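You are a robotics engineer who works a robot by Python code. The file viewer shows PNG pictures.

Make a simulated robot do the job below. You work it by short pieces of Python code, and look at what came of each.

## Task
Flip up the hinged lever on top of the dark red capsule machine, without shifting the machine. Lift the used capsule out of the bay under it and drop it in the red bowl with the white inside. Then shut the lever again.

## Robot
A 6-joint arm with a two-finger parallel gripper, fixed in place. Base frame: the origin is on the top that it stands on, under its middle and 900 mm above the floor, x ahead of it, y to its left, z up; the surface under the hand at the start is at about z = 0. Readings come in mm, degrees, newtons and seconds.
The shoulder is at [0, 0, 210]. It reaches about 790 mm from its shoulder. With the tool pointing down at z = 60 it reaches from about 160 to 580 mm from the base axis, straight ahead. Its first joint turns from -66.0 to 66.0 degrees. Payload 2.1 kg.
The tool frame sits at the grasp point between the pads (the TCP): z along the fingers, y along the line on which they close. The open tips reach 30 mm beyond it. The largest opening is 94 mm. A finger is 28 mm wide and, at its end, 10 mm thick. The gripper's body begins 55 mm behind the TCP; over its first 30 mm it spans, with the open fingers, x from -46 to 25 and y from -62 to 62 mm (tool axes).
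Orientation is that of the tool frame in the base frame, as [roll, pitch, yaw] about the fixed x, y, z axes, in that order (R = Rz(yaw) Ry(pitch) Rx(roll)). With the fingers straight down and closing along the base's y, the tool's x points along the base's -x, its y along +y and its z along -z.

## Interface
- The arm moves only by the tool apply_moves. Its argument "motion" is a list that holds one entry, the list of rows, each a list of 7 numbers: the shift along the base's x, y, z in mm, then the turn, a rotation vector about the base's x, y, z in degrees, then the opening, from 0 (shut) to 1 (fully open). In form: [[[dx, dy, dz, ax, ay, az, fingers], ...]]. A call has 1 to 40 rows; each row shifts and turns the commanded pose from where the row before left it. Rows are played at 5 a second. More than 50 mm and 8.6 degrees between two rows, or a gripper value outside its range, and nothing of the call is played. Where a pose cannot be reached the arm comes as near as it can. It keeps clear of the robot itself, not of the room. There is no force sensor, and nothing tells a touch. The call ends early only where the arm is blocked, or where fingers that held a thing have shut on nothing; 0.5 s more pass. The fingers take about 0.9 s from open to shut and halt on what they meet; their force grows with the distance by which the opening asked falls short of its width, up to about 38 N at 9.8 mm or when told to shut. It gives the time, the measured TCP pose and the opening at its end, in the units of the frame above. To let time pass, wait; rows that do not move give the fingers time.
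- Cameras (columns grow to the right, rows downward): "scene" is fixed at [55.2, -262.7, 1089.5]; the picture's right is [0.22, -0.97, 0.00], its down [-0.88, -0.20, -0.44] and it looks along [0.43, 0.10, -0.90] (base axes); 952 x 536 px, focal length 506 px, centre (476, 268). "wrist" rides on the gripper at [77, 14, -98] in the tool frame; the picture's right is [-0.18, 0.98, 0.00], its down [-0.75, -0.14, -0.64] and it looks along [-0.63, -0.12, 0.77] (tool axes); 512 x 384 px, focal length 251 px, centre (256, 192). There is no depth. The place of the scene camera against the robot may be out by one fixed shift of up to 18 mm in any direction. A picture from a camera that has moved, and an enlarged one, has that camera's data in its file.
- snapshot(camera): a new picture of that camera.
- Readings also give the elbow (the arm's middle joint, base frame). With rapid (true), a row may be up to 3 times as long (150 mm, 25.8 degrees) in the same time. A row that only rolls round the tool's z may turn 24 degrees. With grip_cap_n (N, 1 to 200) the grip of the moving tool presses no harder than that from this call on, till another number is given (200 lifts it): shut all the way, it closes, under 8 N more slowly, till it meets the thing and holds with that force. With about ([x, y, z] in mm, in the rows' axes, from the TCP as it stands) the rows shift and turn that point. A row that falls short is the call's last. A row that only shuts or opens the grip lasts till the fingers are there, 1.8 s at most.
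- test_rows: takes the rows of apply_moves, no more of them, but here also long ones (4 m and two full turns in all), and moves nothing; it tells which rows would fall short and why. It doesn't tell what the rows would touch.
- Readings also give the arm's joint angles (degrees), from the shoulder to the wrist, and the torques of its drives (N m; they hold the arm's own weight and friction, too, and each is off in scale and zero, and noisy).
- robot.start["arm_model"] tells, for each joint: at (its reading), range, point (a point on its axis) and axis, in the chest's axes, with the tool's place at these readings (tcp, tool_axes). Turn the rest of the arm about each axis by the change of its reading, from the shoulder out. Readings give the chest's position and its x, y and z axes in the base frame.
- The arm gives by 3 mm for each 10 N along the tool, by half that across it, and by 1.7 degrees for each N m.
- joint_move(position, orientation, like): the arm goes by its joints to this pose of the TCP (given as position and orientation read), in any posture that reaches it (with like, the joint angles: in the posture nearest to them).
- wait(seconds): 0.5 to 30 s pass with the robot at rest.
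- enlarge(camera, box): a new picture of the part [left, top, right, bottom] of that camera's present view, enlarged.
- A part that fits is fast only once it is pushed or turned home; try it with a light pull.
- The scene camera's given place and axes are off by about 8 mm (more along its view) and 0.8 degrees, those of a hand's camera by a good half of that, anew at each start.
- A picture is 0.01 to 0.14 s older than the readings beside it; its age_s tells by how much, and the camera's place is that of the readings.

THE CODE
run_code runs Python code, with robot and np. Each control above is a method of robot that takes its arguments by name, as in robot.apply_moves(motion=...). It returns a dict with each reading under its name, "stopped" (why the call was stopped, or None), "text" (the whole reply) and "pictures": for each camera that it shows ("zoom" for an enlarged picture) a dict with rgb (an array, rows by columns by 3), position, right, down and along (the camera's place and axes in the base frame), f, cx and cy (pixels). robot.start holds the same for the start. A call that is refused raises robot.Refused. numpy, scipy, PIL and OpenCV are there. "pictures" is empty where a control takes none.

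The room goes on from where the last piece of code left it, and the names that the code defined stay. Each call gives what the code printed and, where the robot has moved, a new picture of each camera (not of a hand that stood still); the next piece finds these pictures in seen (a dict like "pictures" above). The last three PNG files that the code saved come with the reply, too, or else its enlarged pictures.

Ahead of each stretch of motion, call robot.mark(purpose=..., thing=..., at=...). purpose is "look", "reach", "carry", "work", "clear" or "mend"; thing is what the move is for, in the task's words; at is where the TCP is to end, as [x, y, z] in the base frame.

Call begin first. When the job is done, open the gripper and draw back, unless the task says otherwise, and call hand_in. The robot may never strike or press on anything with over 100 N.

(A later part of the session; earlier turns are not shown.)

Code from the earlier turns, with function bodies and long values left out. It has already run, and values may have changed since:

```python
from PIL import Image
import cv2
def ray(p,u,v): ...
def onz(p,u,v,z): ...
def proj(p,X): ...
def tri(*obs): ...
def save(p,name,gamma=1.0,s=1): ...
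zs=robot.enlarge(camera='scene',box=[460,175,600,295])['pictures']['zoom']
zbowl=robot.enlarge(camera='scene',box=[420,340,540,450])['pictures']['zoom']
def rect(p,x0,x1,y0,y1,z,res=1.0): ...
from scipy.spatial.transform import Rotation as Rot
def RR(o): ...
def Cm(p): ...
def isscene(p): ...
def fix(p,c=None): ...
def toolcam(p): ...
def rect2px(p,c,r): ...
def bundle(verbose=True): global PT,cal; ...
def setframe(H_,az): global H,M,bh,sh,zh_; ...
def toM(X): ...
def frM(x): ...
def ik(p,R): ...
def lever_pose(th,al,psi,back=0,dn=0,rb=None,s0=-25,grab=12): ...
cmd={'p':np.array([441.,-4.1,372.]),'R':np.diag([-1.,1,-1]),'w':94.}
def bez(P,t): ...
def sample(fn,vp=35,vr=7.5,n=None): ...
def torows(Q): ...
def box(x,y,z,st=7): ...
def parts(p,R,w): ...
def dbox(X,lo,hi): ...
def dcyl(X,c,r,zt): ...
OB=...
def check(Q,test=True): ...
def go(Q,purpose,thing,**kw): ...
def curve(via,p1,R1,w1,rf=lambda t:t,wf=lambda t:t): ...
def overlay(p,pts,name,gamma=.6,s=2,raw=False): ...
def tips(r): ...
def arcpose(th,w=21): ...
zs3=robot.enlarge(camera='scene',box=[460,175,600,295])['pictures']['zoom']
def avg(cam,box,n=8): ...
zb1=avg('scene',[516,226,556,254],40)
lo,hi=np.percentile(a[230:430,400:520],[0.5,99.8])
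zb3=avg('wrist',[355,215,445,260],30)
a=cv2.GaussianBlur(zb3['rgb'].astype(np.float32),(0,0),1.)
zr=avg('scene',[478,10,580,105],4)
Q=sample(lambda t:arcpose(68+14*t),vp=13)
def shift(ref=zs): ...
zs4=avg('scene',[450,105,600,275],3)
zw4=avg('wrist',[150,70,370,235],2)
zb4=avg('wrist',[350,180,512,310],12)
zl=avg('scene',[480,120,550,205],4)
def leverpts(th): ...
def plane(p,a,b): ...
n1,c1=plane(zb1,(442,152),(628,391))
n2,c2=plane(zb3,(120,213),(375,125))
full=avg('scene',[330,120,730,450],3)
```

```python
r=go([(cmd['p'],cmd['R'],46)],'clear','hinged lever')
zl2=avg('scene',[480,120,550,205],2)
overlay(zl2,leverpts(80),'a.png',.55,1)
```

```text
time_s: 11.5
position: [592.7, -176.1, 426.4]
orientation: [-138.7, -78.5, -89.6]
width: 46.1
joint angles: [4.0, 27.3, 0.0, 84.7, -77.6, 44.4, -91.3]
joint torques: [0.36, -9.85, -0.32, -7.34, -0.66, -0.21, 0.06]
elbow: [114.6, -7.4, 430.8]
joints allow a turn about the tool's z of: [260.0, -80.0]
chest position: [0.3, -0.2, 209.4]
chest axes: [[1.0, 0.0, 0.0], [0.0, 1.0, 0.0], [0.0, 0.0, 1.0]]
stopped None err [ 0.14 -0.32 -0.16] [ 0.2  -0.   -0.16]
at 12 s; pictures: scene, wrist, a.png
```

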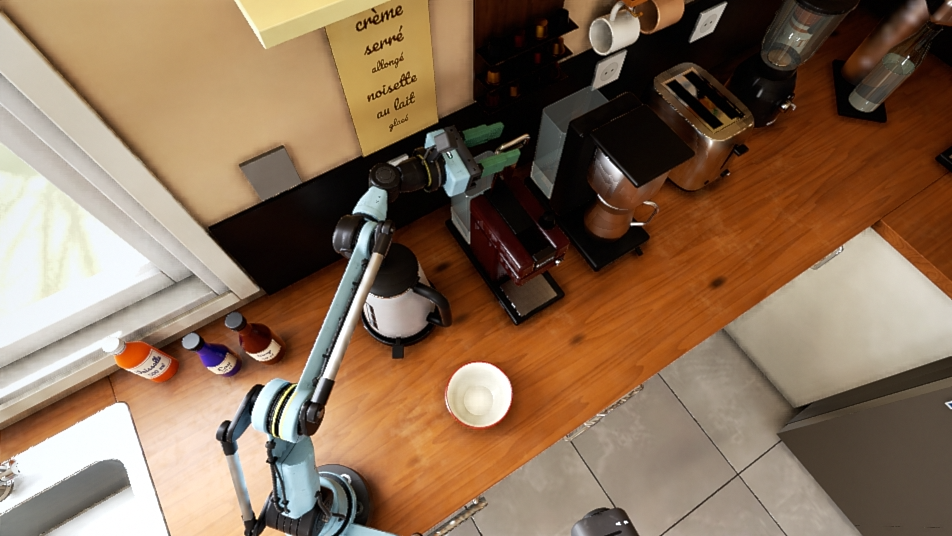

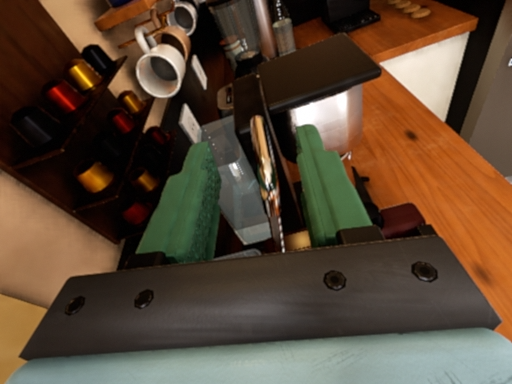

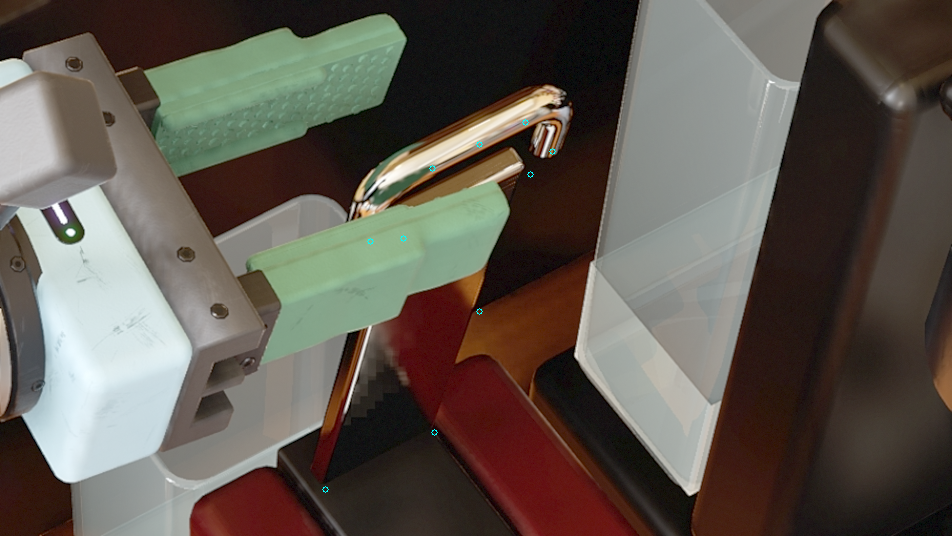

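```python
def leverdist(X,th):
    t=np.radians(th);L=toM(X);Y=np.stack([L[:,0]*np.cos(t)+L[:,2]*np.sin(t),L[:,1],-L[:,0]*np.sin(t)+L[:,2]*np.cos(t)],1)
    return np.minimum(dbox(Y,[0,-22,-4],[158,22,4]),dbox(Y,[156,-35,-5],[190,35,5]))
OB['lever']=lambda X:leverdist(X,80)
def downR(tilt,yaw=0):
    t=np.radians(tilt);s_=Rot.from_euler('z',yaw,degrees=True).apply(sh)
    z=s_*np.cos(t)-zh_*np.sin(t);x=s_*np.sin(t)+zh_*np.cos(t);return np.stack([x,np.cross(z,x),z],1)
print(toM(cmd['p']))
R1=downR(52);p1=frM([113,2,62])
fn=curve([frM([24,-110,190]),frM([75,-115,170]),frM([135,-60,135])],p1,R1,62,rf=lambda t:(t-.1)/.85,wf=lambda t:(t-.4)/.4)
check([fn(t) for t in np.linspace(0,1,60)],test=False)
Q=sample(fn,vp=26,vr=7);check(Q)
```

```text
[ 25.29 -36.85 185.96]
60 rows {'kettle': (147.1, 'body', 48), 'khandle': (164.1, 'body', 59), 'machine': (36.7, 'fing', 59), 'spare': (21.3, 'fing', 59), 'coffee': (118.5, 'fing', 59), 'wall': (103.2, 'body', 1), 'rack': (100.9, 'fing', 0), 'bowl': (272.4, 'body', 59), 'lever': (10.8, 'fing', 0)}
jmin [   1.81   13.14   75.64  -78.16   44.19 -150.77  414.14] jmax [ 20.91  40.59  86.87 -17.49  55.75 -90.81 475.28] step [0.59 1.89 0.52 1.41 0.68 1.46 3.57]
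12 rows {'kettle': (147.1, 'body', 7), 'khandle': (164.1, 'body', 11), 'machine': (36.7, 'fing', 11), 'spare': (21.3, 'fing', 11), 'coffee': (118.5, 'fing', 11), 'wall': (103.3, 'body', 0), 'rack': (103.5, 'fing', 0), 'bowl': (272.4, 'body', 11), 'lever': (11.4, 'fing', 0)}
jmin [   1.95   13.17   76.13  -78.19   44.84 -150.77  414.13] jmax [ 20.91  40.59  86.86 -17.49  55.73 -90.75 475.28] step [ 3.82  6.93  2.41 10.26  2.73  9.76 14.  ]
every row is in reach
at 12 s; pictures: scene, wrist
```

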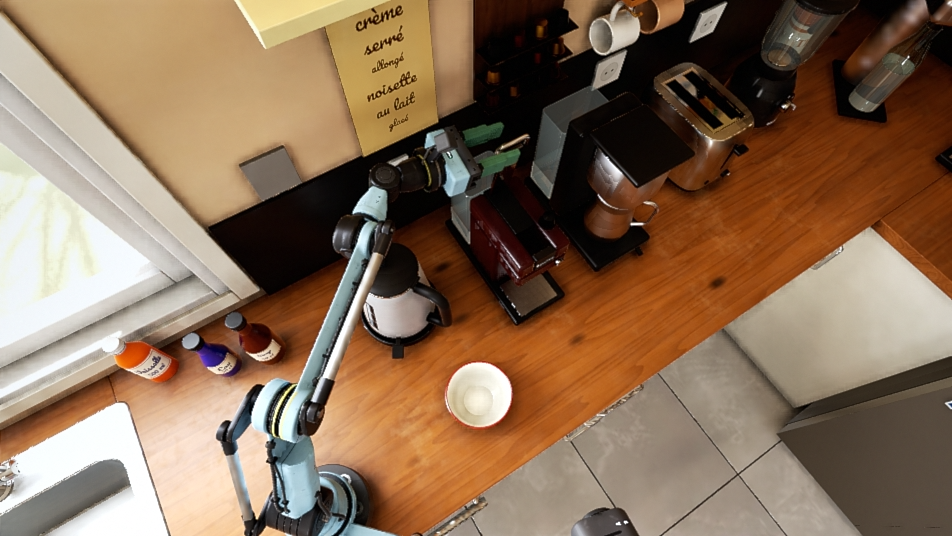

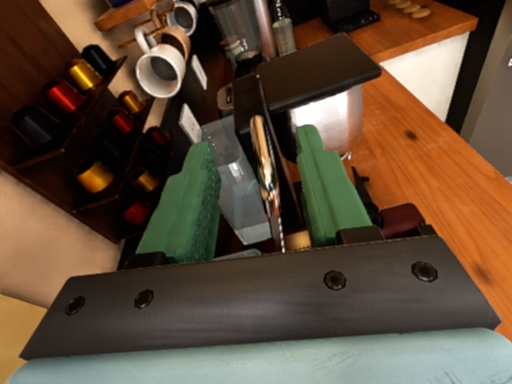

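```python
r=go(Q,'reach','used capsule in the bay')
zw5=avg('wrist',[170,90,350,240],12)
zs5=avg('scene',[450,105,600,275],2)
save(zw5,'a.png',0.45,2);save(zs5,'b.png',.6)
```

```text
time_s: 14.3
position: [557.2, -266.8, 304.2]
orientation: [-179.8, -38.2, -44.8]
width: 61.1
joint angles: [21.0, 40.1, 0.0, 77.1, -17.4, 55.4, -150.8]
joint torques: [0.2, -10.75, -0.3, -6.85, -0.29, -0.76, 0.11]
elbow: [147.1, -55.0, 402.1]
joints allow a turn about the tool's z of: [320.0, -20.0]
chest position: [0.3, -0.2, 209.4]
chest axes: [[1.0, 0.0, 0.0], [0.0, 1.0, 0.0], [0.0, 0.0, 1.0]]
stopped None err [-1.29 -1.34  1.6 ] [-0.03 -0.25  0.02]
at 14 s; pictures: scene, wrist, a.png, b.png
```

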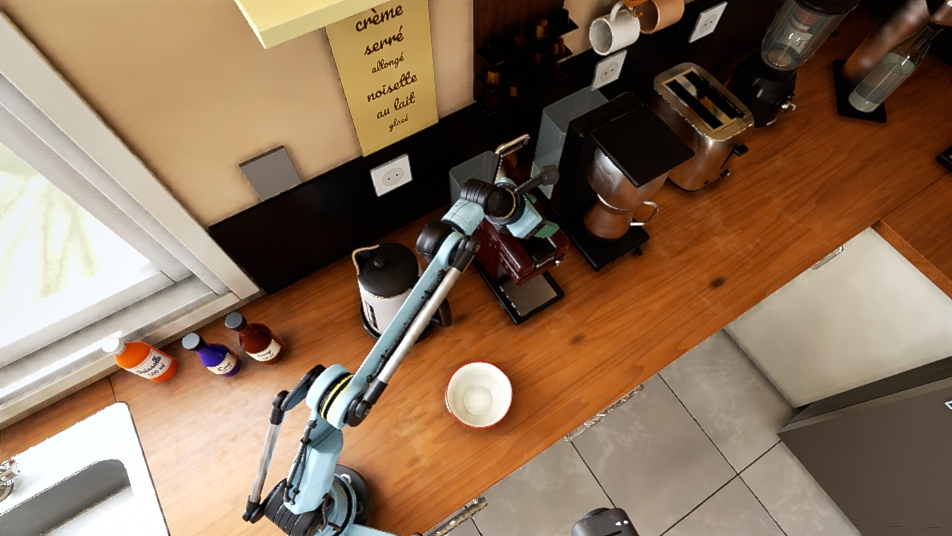

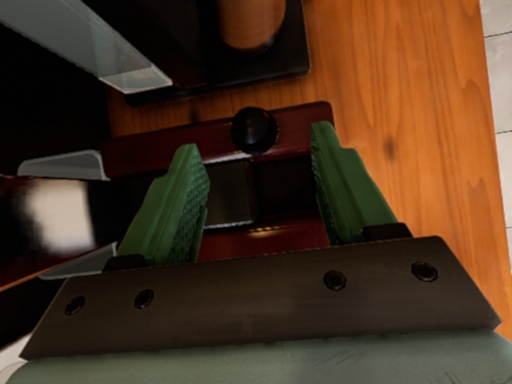

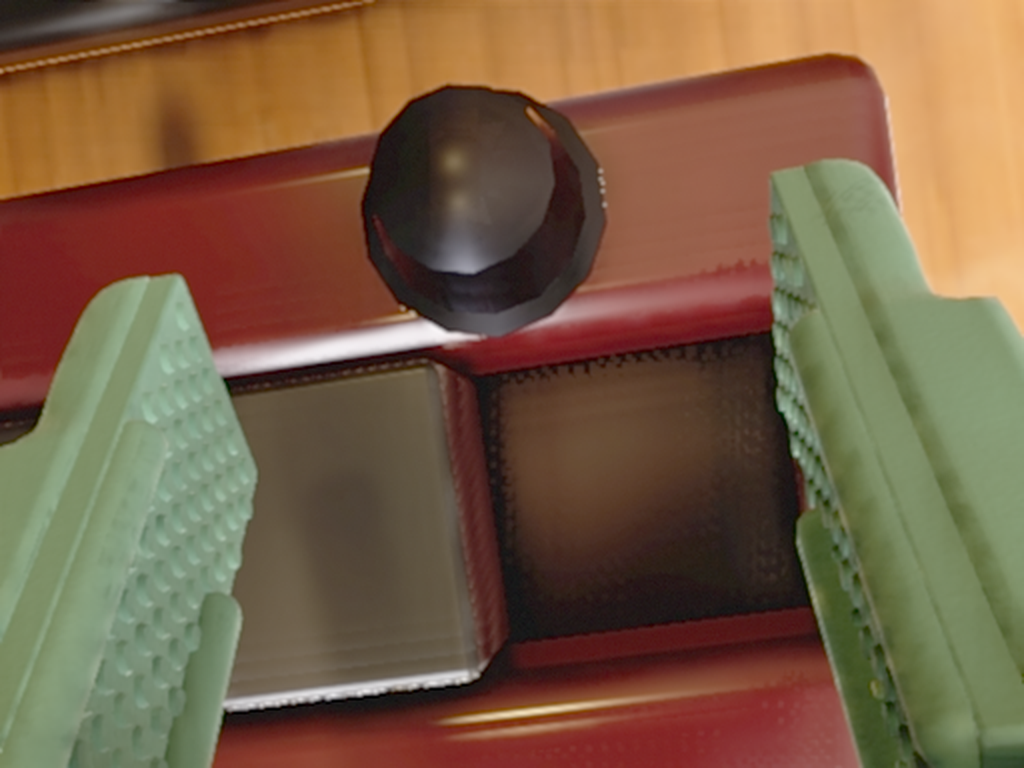

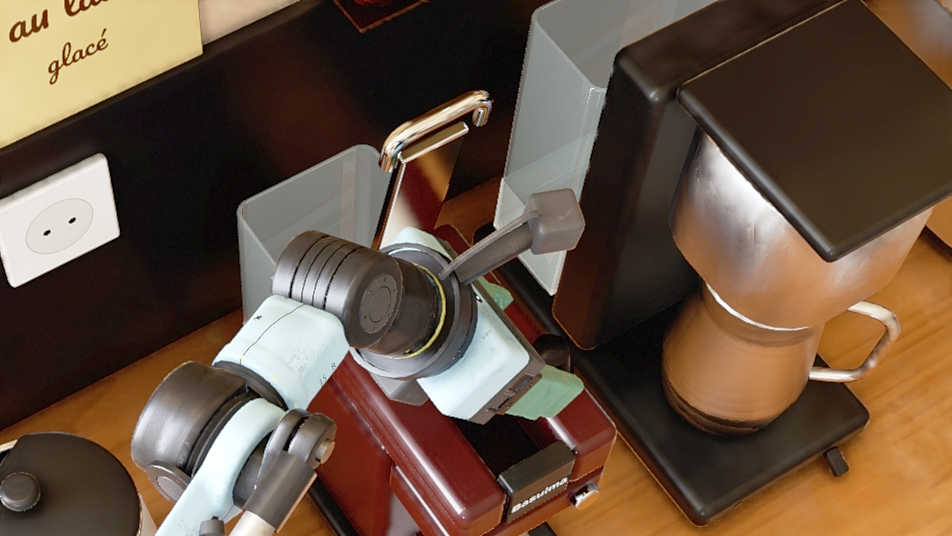

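```python
tiles=[avg('scene',b_,2) for b_ in ([60,240,400,431],[340,250,680,441],[560,130,900,321],[420,345,760,536])]
g=lambda p:(255*(p['rgb']/255.)**.6).astype(np.uint8)
Image.fromarray(np.vstack([np.hstack([g(tiles[0]),g(tiles[1])]),np.hstack([g(tiles[2]),g(tiles[3])])])).save('a.png')
wf=avg('wrist',[0,0,400,300],8);save(wf,'b.png',.42,2)
zc5=avg('wrist',[215,100,295,160],16);save(zc5,'c.png',.42,2)
```

```text
at 14 s; pictures: a.png, b.png, c.png
```

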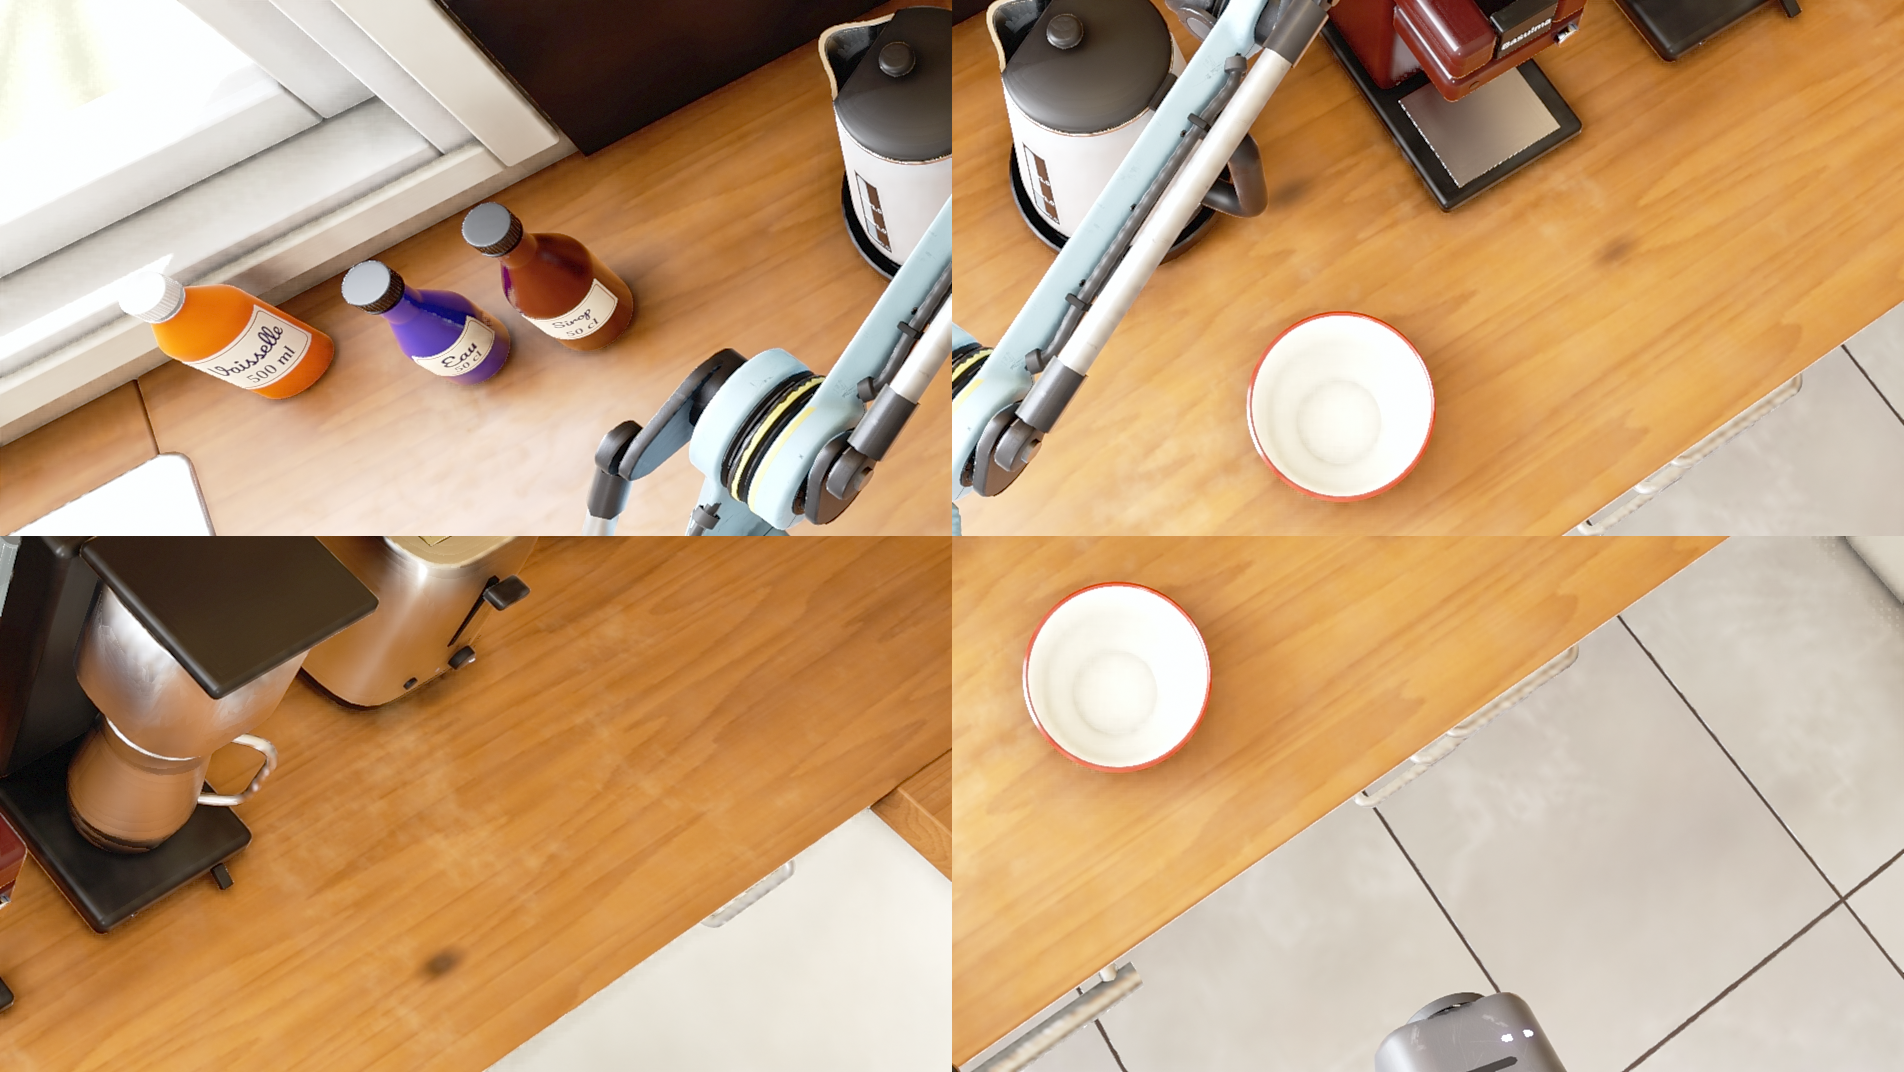

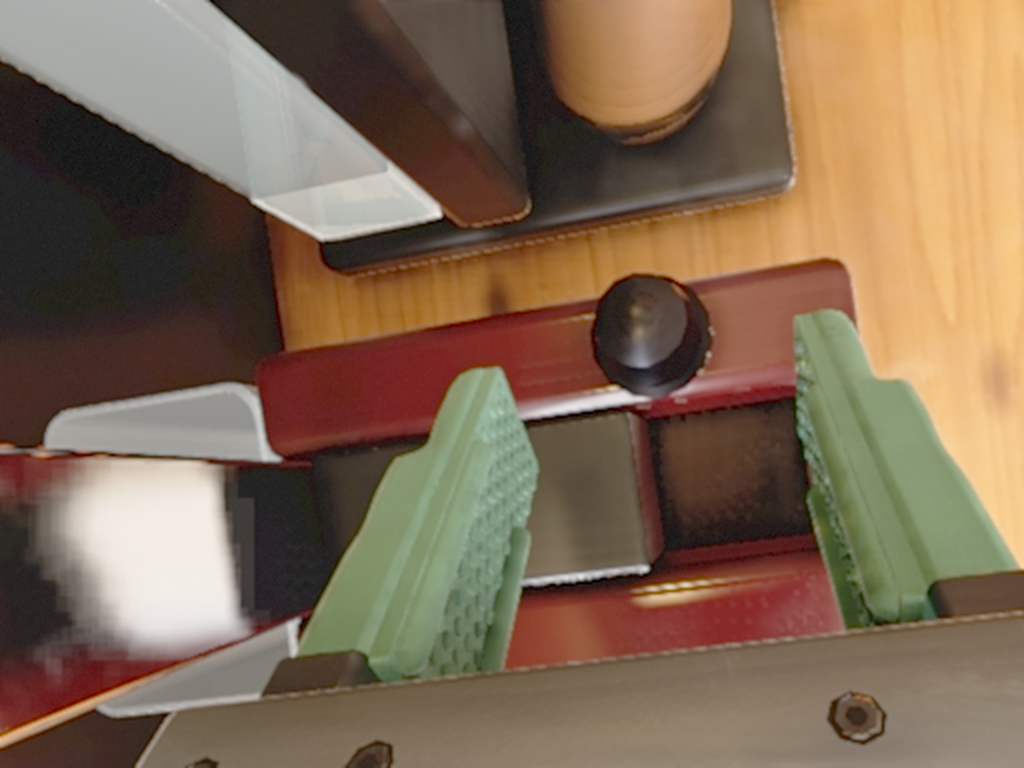

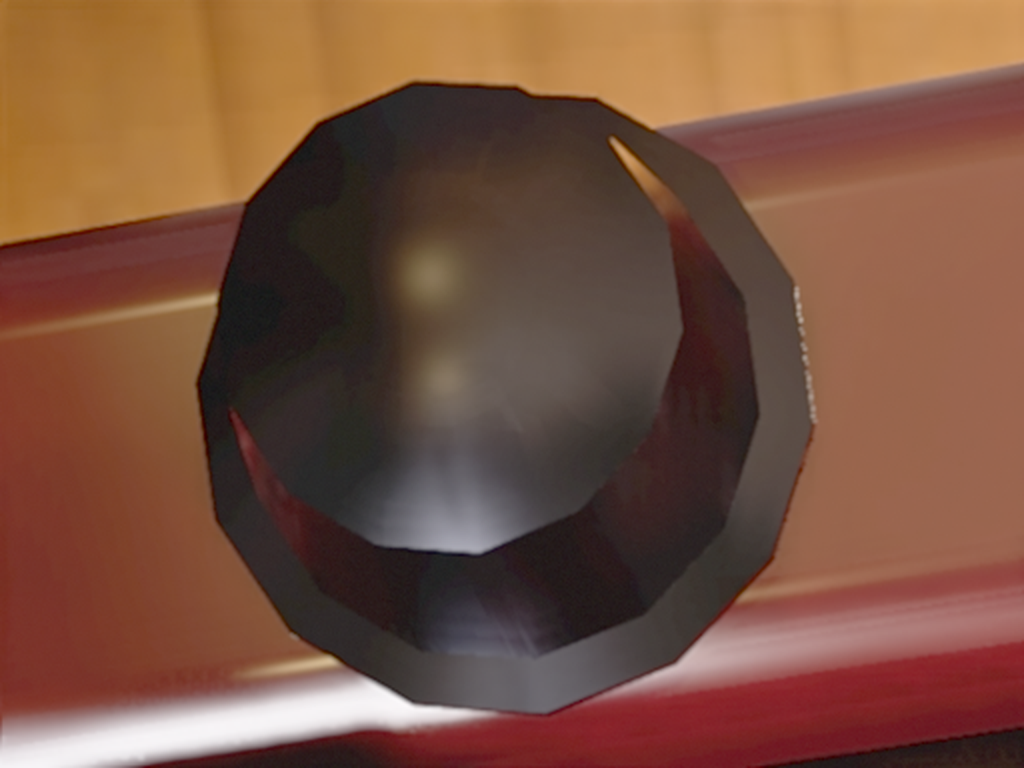

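```python
f5=fix(zc5)
cb=onz(f5,253,201.5,235.5);ct=onz(f5,225,159,259.5);print(toM(cb),toM(ct),'dia',np.linalg.norm(onz(f5,99,192,235.5)-onz(f5,407,212,235.5)))
print(toM(tri((fix(zs3),559,183),(f5,225,159))[0]),toM(tri((fix(zs3),553,208),(f5,253,201.5))[0]))
C=(toM(cb)+toM(ct))/2
pg=frM([C[0],C[1]-10,31.5]);Rg=downR(52)
Q=sample(curve([(cmd['p']+pg)/2+[0,0,3]],pg,Rg,48),vp=16)
check(Q)
assert abs(C[0]-109)<4 and abs(C[1]-42)<4
r=go(Q,'reach','capsule beside the bay')
zw6=avg('wrist',[150,70,370,235],3);save(zw6,'a.png',.5,2)
zs6=avg('scene',[460,175,600,295],2);save(zs6,'b.png',.55)
```

```text
[109.08  42.76  -5.1 ] [109.18  42.41  18.9 ] dia 35.95232567521623
[109.48  41.45  22.3 ] [109.76  41.16   2.5 ]
5 rows {'kettle': (137.3, 'arm', 4), 'khandle': (147.0, 'arm', 4), 'machine': (6.2, 'fing', 4), 'spare': (1.9, 'fing', 4), 'coffee': (87.9, 'fing', 4), 'wall': (198.1, 'body', 4), 'rack': (148.1, 'body', 4), 'bowl': (260.9, 'body', 4), 'lever': (12.6, 'body', 1)}
jmin [  21.03   41.69   76.75  -17.42   55.44 -151.86  476.77] jmax [  21.85   50.22   76.91  -16.88   55.68 -150.91  486.5 ] step [0.31 3.19 0.07 0.2  0.09 0.36 3.68]
every row is in reach
time_s: 15.9
position: [582.3, -284.9, 272.5]
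orientation: [179.7, -37.9, -44.5]
width: 46.9
joint angles: [21.9, 50.7, 0.0, 76.3, -17.0, 55.5, -152.0]
joint torques: [0.39, -11.98, -0.29, -6.9, -0.21, -0.72, 0.04]
elbow: [179.8, -71.7, 367.2]
joints allow a turn about the tool's z of: [320.0, -20.0]
chest position: [0.3, -0.2, 209.4]
chest axes: [[1.0, 0.0, 0.0], [0.0, 1.0, 0.0], [0.0, 0.0, 1.0]]
stopped None err [-0.65 -0.68  0.4 ] [-0.1   0.24  0.02]
at 16 s; pictures: scene, wrist, a.png, b.png
```

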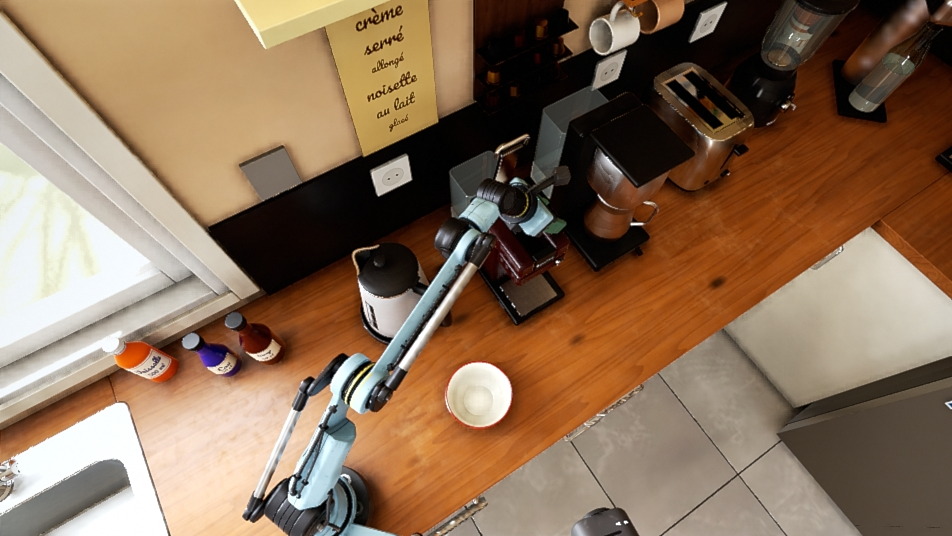

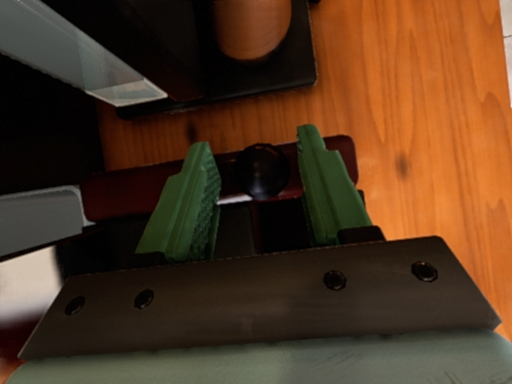

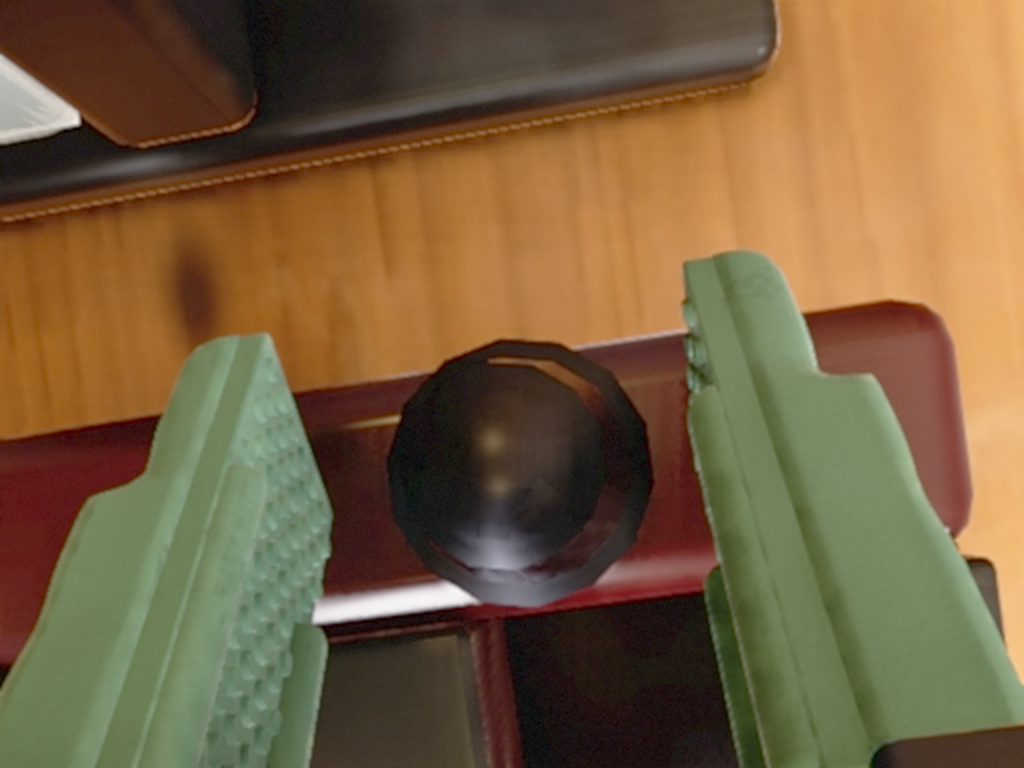

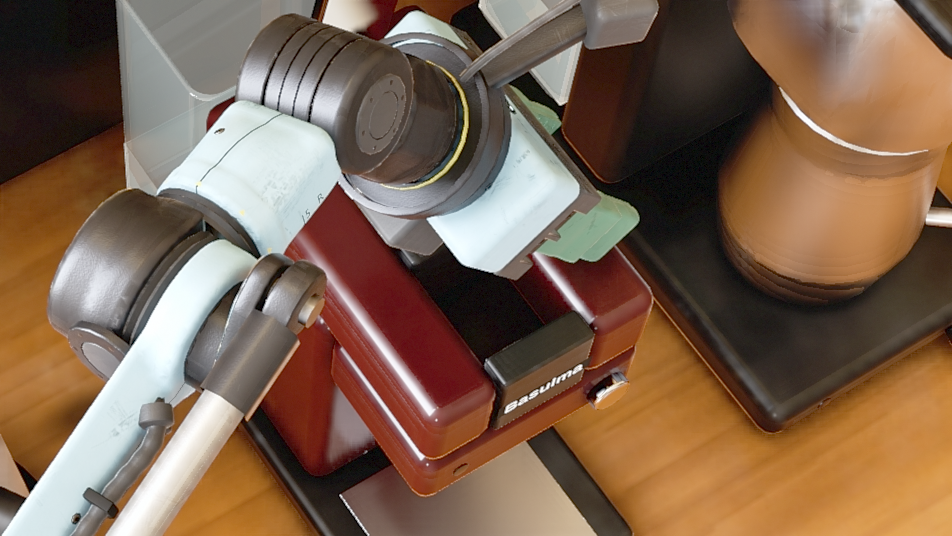

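```python
r=go([(cmd['p'],cmd['R'],0)],'reach','capsule beside the bay',grip_cap_n=8)
if 20<r['width']<38:
    Q=sample(curve([cmd['p']+[0,0,20]],cmd['p']+M@[6,-8,30],cmd['R'],0),vp=16)
    r=go(Q,'carry','capsule')
zw7=avg('wrist',[150,70,370,235],3);save(zw7,'a.png',.5,2)
z=shift();save(z,'b.png',.55)
fb=fix(zbowl)
for zz in (50,60,70,80): print(zz,onz(fb,471,267,zz),np.linalg.norm(onz(fb,307,267,zz)-onz(fb,636,267,zz)))
print(onz(fb,468,294,6))
```

```text
time_s: 17.5
position: [582.3, -285.0, 272.4]
orientation: [179.7, -37.9, -44.5]
width: 28.1
joint angles: [21.9, 50.7, 0.0, 76.4, -17.0, 55.5, -152.0]
joint torques: [0.29, -12.11, -0.27, -6.99, -0.22, -0.68, 0.06]
elbow: [179.8, -71.7, 367.2]
joints allow a turn about the tool's z of: [320.0, -20.0]
chest position: [0.3, -0.2, 209.4]
chest axes: [[1.0, 0.0, 0.0], [0.0, 1.0, 0.0], [0.0, 0.0, 1.0]]
stopped None err [-0.65 -0.78  0.3 ] [-0.1   0.24  0.02]
time_s: 19.0
position: [573.0, -283.7, 301.0]
orientation: [179.7, -37.9, -44.5]
width: 27.7
joint angles: [22.2, 50.3, 0.0, 69.6, -16.8, 55.4, -152.3]
joint torques: [0.64, -12.08, -0.35, -6.76, -0.22, -0.72, 0.03]
elbow: [179.6, -68.9, 373.7]
joints allow a turn about the tool's z of: [320.0, -20.0]
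chest position: [0.3, -0.2, 209.4]
chest axes: [[1.0, 0.0, 0.0], [0.0, 1.0, 0.0], [0.0, 0.0, 1.0]]
stopped None err [-0.04 -0.84 -1.1 ] [-0.1   0.24  0.02]
shift mm [(0.998, [-0.009999999776482582, 0.009999999776482582]), (0.7, [0.46000000834465027, 0.550000011920929]), None]
50 [ 270.67 -231.2    50.  ] 137.83961421389833
60 [ 268.5  -231.49   60.  ] 136.5140096831682
70 [ 266.34 -231.79   70.  ] 135.18840515243804
80 [ 264.18 -232.08   80.  ] 133.86280062170792
[ 268.54 -231.29    6.  ]
at 19 s; pictures: scene, wrist, a.png, b.png
```

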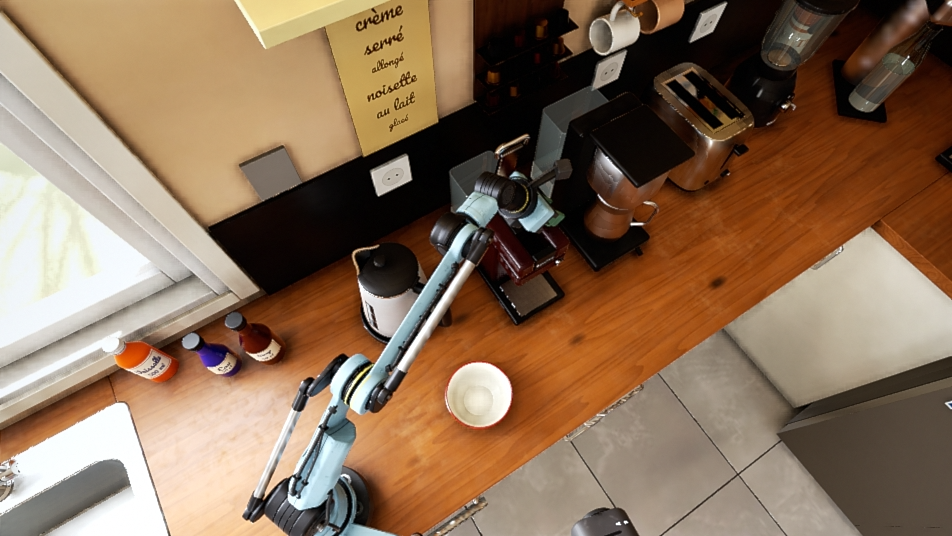

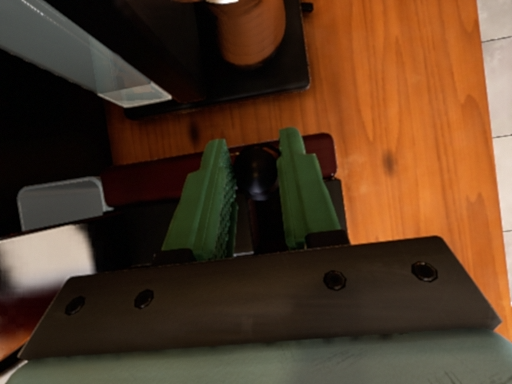

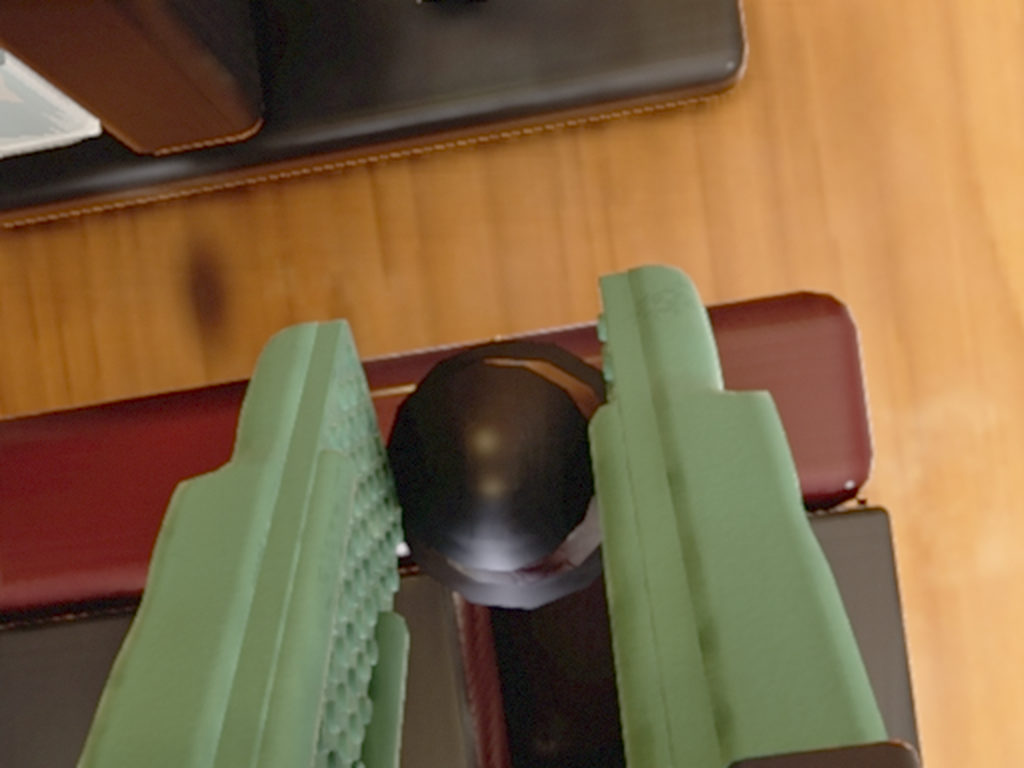

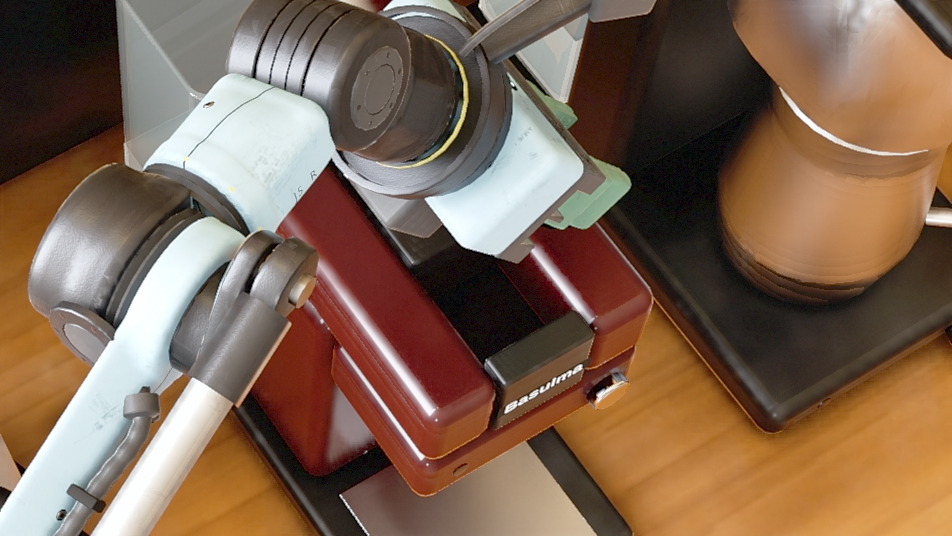

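```python
OB.pop('spare',None)
bowl=np.array([268.5,-231.4,0])
def bowld(X):
    rr=np.linalg.norm(X[:,:2]-bowl[:2],axis=1)
    prof=np.vstack([np.linspace(a,b,10) for a,b in [((0,8),(31,8)),((31,8),(55,35)),((55,35),(66,64))]])
    return np.min(np.hypot(rr[:,None]-prof[:,0],X[:,2:3]-prof[:,1]),1)
OB['bowl']=bowld
capT=np.array([-14.9,0,35.3])
Rb=downR(68,-20);pb=bowl+[0,0,25]-Rb@capT
fn=curve([[470,-320,335],[275,-270,300],pb+[0,0,150]],pb,Rb,0)
Q=sample(fn,vp=34);check(Q,test=False)
cl=min(OB['machine']((q[0]+q[1]@capT)[None])[0] for q in Q);print('capsule-machine',cl)
t=robot.test_rows(motion=[torows(Q)])['text'];print(t)
if 'every row is in reach' in t and cl>25 and min(ik(*q[:2])[5] for q in Q)>-168 and min(OB[o](X).min()-rr for q in Q for X,rr in parts(q[0],q[1],28).values() for o in('kettle','khandle','machine'))>25:
    r=go(Q,'carry','capsule to the red bowl')
    z=avg('scene',[420,340,540,450],1);save(z,'a.png',.8)
```

```text
17 rows {'kettle': (111.2, 'body', 16), 'khandle': (74.9, 'body', 16), 'machine': (39.0, 'fing', 0), 'coffee': (100.7, 'fing', 0), 'wall': (212.5, 'body', 0), 'rack': (163.5, 'body', 0), 'bowl': (22.3, 'fing', 16), 'lever': (22.7, 'body', 0)}
jmin [  22.8    -9.61   71.62  -16.29   55.59 -156.76  192.62] jmax [  35.92   46.74  146.86  -10.46   71.03 -148.29  488.26] step [ 1.82  7.89  9.45  1.01  1.37  1.53 27.05]
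capsule-machine 34.26999128646426
every row is in reach
time_s: 22.7
position: [268.3, -231.5, 62.7]
orientation: [-180.0, -22.0, -64.6]
width: 27.7
joint angles: [35.0, 12.1, 0.0, 147.1, -11.4, 70.9, -148.4]
joint torques: [0.32, -5.17, -0.25, -4.7, -0.12, -0.33, 0.06]
elbow: [41.8, -30.0, 454.6]
joints allow a turn about the tool's z of: [320.0, -20.0]
chest position: [0.3, -0.2, 209.4]
chest axes: [[1.0, 0.0, 0.0], [0.0, 1.0, 0.0], [0.0, 0.0, 1.0]]
stopped None err [-0.45  0.43 -0.61] [-0.  -0.   0.1]
at 23 s; pictures: scene, wrist, a.png
```

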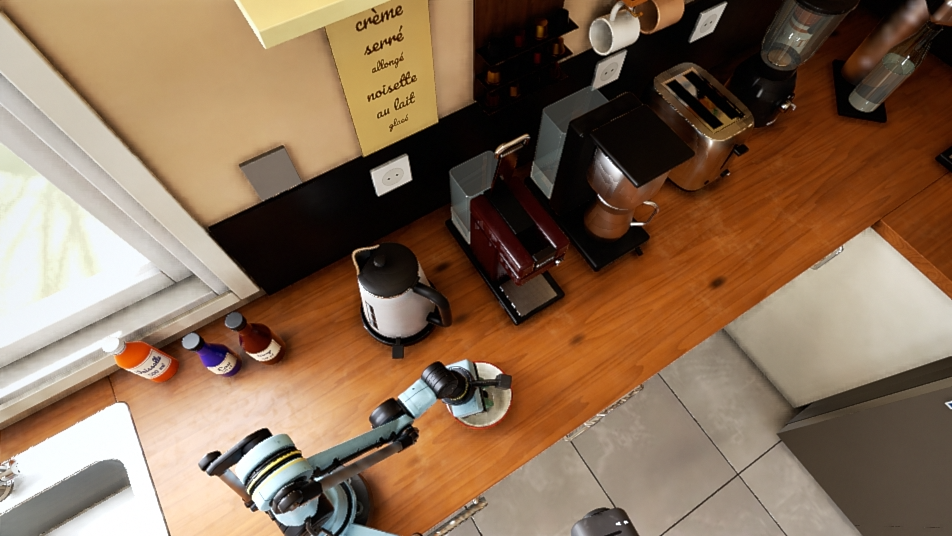

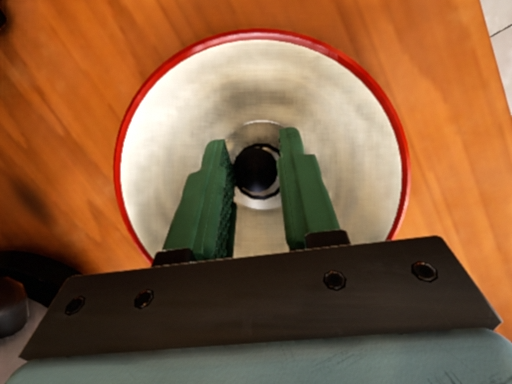

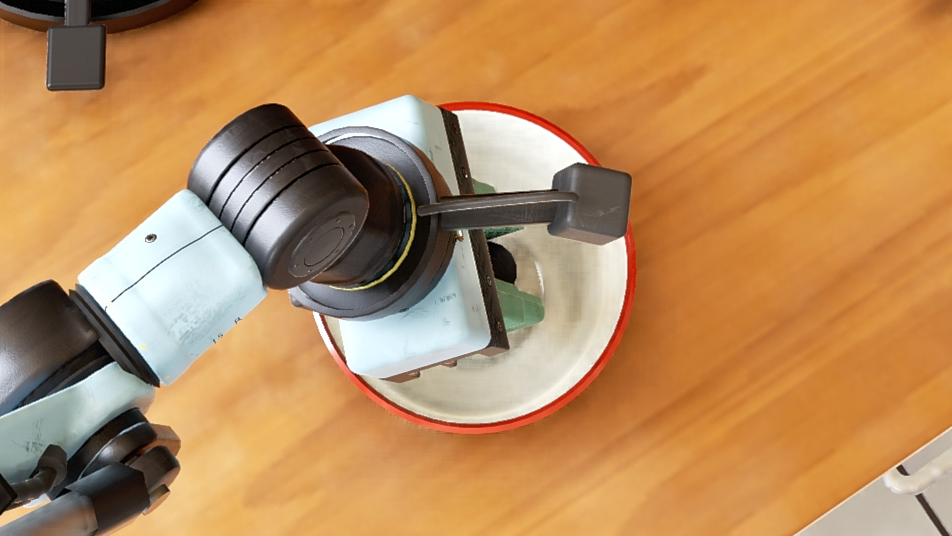

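```python
r=go([(cmd['p'],cmd['R'],48)],'clear','capsule in the red bowl')
zl3=avg('scene',[480,120,550,205],2);overlay(zl3,leverpts(80),'a.png',.55,1)
OB['lever']=lambda X:leverdist(X,80.5)
pe,Re,_=arcpose(80.5)
fn=curve([cmd['p']+[-10,0,190],[350,-190,400],pe-Re[:,2]*115+[0,0,-10],pe-Re[:,2]*70],pe,Re,48,rf=lambda t:(t-.06)/.8)
check([fn(t) for t in np.linspace(0,1,80)],test=False)
Q=sample(fn,vp=34);check(Q)
for q in Q[-7:]: print(toM(q[0]),round(OB['lever'](parts(*q)['fing'][0]).min(),1))
```

```text
time_s: 23.7
position: [268.3, -231.5, 62.7]
orientation: [-180.0, -22.0, -64.6]
width: 47.9
joint angles: [35.0, 12.1, 0.0, 147.0, -11.4, 70.9, -148.4]
joint torques: [0.27, -5.41, -0.29, -4.5, -0.17, -0.43, 0.07]
elbow: [41.8, -30.0, 454.6]
joints allow a turn about the tool's z of: [320.0, -20.0]
chest position: [0.3, -0.2, 209.4]
chest axes: [[1.0, 0.0, 0.0], [0.0, 1.0, 0.0], [0.0, 0.0, 1.0]]
stopped None err [-0.45  0.43 -0.61] [-0.  -0.   0.1]
80 rows {'kettle': (86.4, 'body', 19), 'khandle': (63.1, 'body', 12), 'machine': (117.8, 'fing', 23), 'coffee': (168.8, 'fing', 79), 'wall': (107.0, 'body', 75), 'rack': (104.2, 'fing', 79), 'bowl': (12.6, 'fing', 0), 'lever': (17.7, 'fing', 79)}
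jmin [  -0.32  -17.7    80.68  -78.29   43.46 -148.33  192.62] jmax [ 34.94  26.14 146.86 -11.34  71.07 -89.03 434.85] step [1.04 3.22 3.75 1.26 0.86 1.36 5.3 ]
20 rows {'kettle': (87.2, 'body', 6), 'khandle': (63.4, 'body', 4), 'machine': (118.5, 'fing', 8), 'coffee': (168.8, 'fing', 19), 'wall': (107.1, 'body', 18), 'rack': (104.2, 'fing', 19), 'bowl': (17.8, 'fing', 0), 'lever': (17.7, 'fing', 19)}
jmin [  -0.24  -17.59   80.69  -78.11   43.46 -148.33  194.47] jmax [ 34.93  26.14 143.51 -11.34  71.04 -89.28 434.85] step [ 3.66  6.76  9.5   8.25  3.17  4.88 17.84]
every row is in reach
[ 104.77 -156.35  160.32] 93.9
[  79.69 -140.98  173.17] 69.9
[  56.09 -121.63  183.02] 49.6
[ 38.13 -97.22 188.49] 30.7
[ 30.21 -68.74 188.83] 18.3
[ 29.71 -47.45 186.72] 18.4
[ 30.15 -36.85 185.23] 17.7
at 24 s; pictures: scene, wrist, a.png
```

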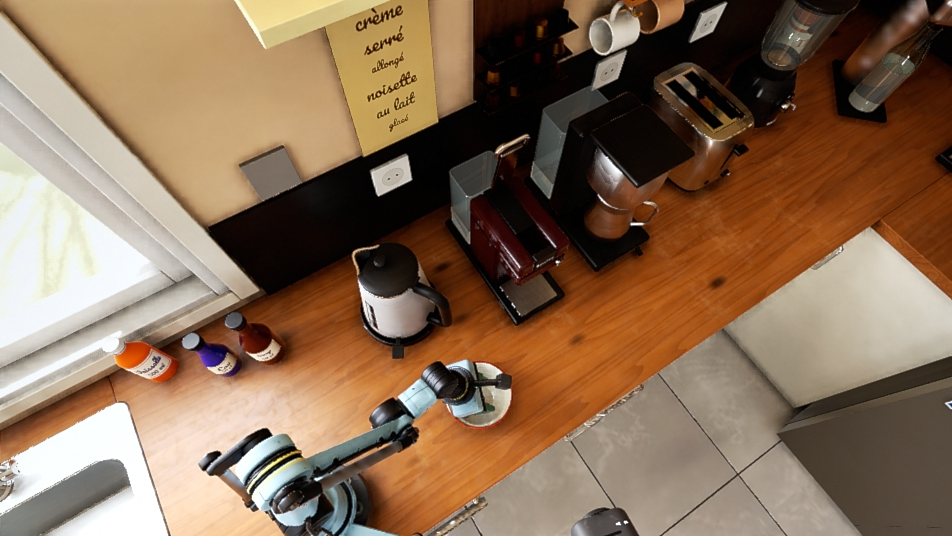

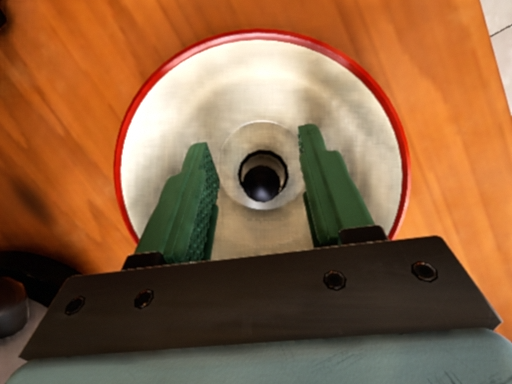

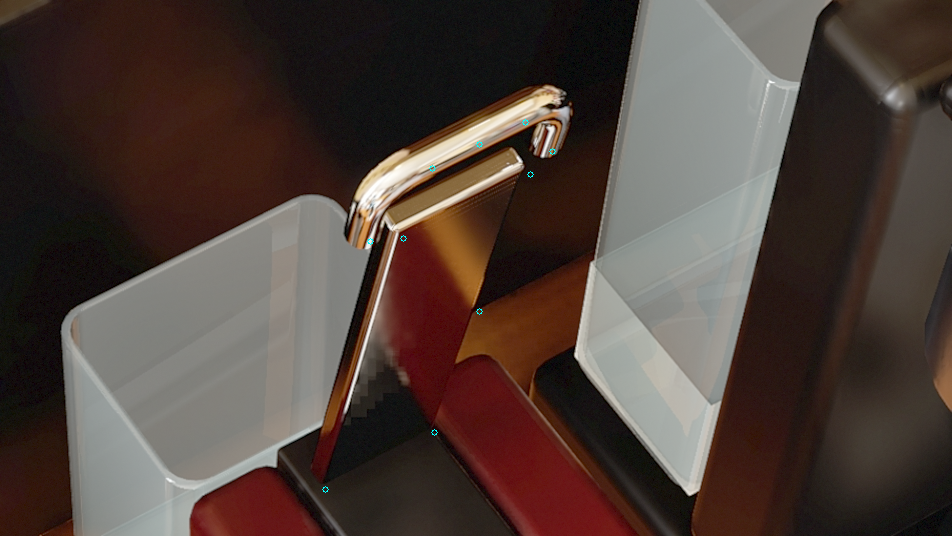

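```python
Q[-1]=(Q[-1][0],Q[-1][1],21)
r=go(Q,'reach','hinged lever',grip_cap_n=15)
z=shift();save(z,'a.png',.5)
zw8=avg('wrist',[150,70,370,235],1);save(zw8,'b.png',.7,2)
```

```text
time_s: 28.8
position: [589.0, -178.0, 426.7]
orientation: [-132.8, -77.6, -95.2]
width: 27.6
joint angles: [4.6, 25.9, 0.0, 85.6, -77.8, 43.4, -89.8]
joint torques: [0.27, -9.27, -0.33, -7.5, -0.6, -0.3, 0.02]
elbow: [109.8, -9.4, 436.0]
joints allow a turn about the tool's z of: [260.0, -80.0]
chest position: [0.3, -0.2, 209.4]
chest axes: [[1.0, 0.0, 0.0], [0.0, 1.0, 0.0], [0.0, 0.0, 1.0]]
stopped None err [-0.15  1.24  0.87] [-0.01 -0.2   0.01]
shift mm [(0.984, [0.05000000074505806, 0.09000000357627869]), (0.708, [0.18000000715255737, 0.36000001430511475]), None]
at 29 s; pictures: scene, wrist, a.png, b.png
```

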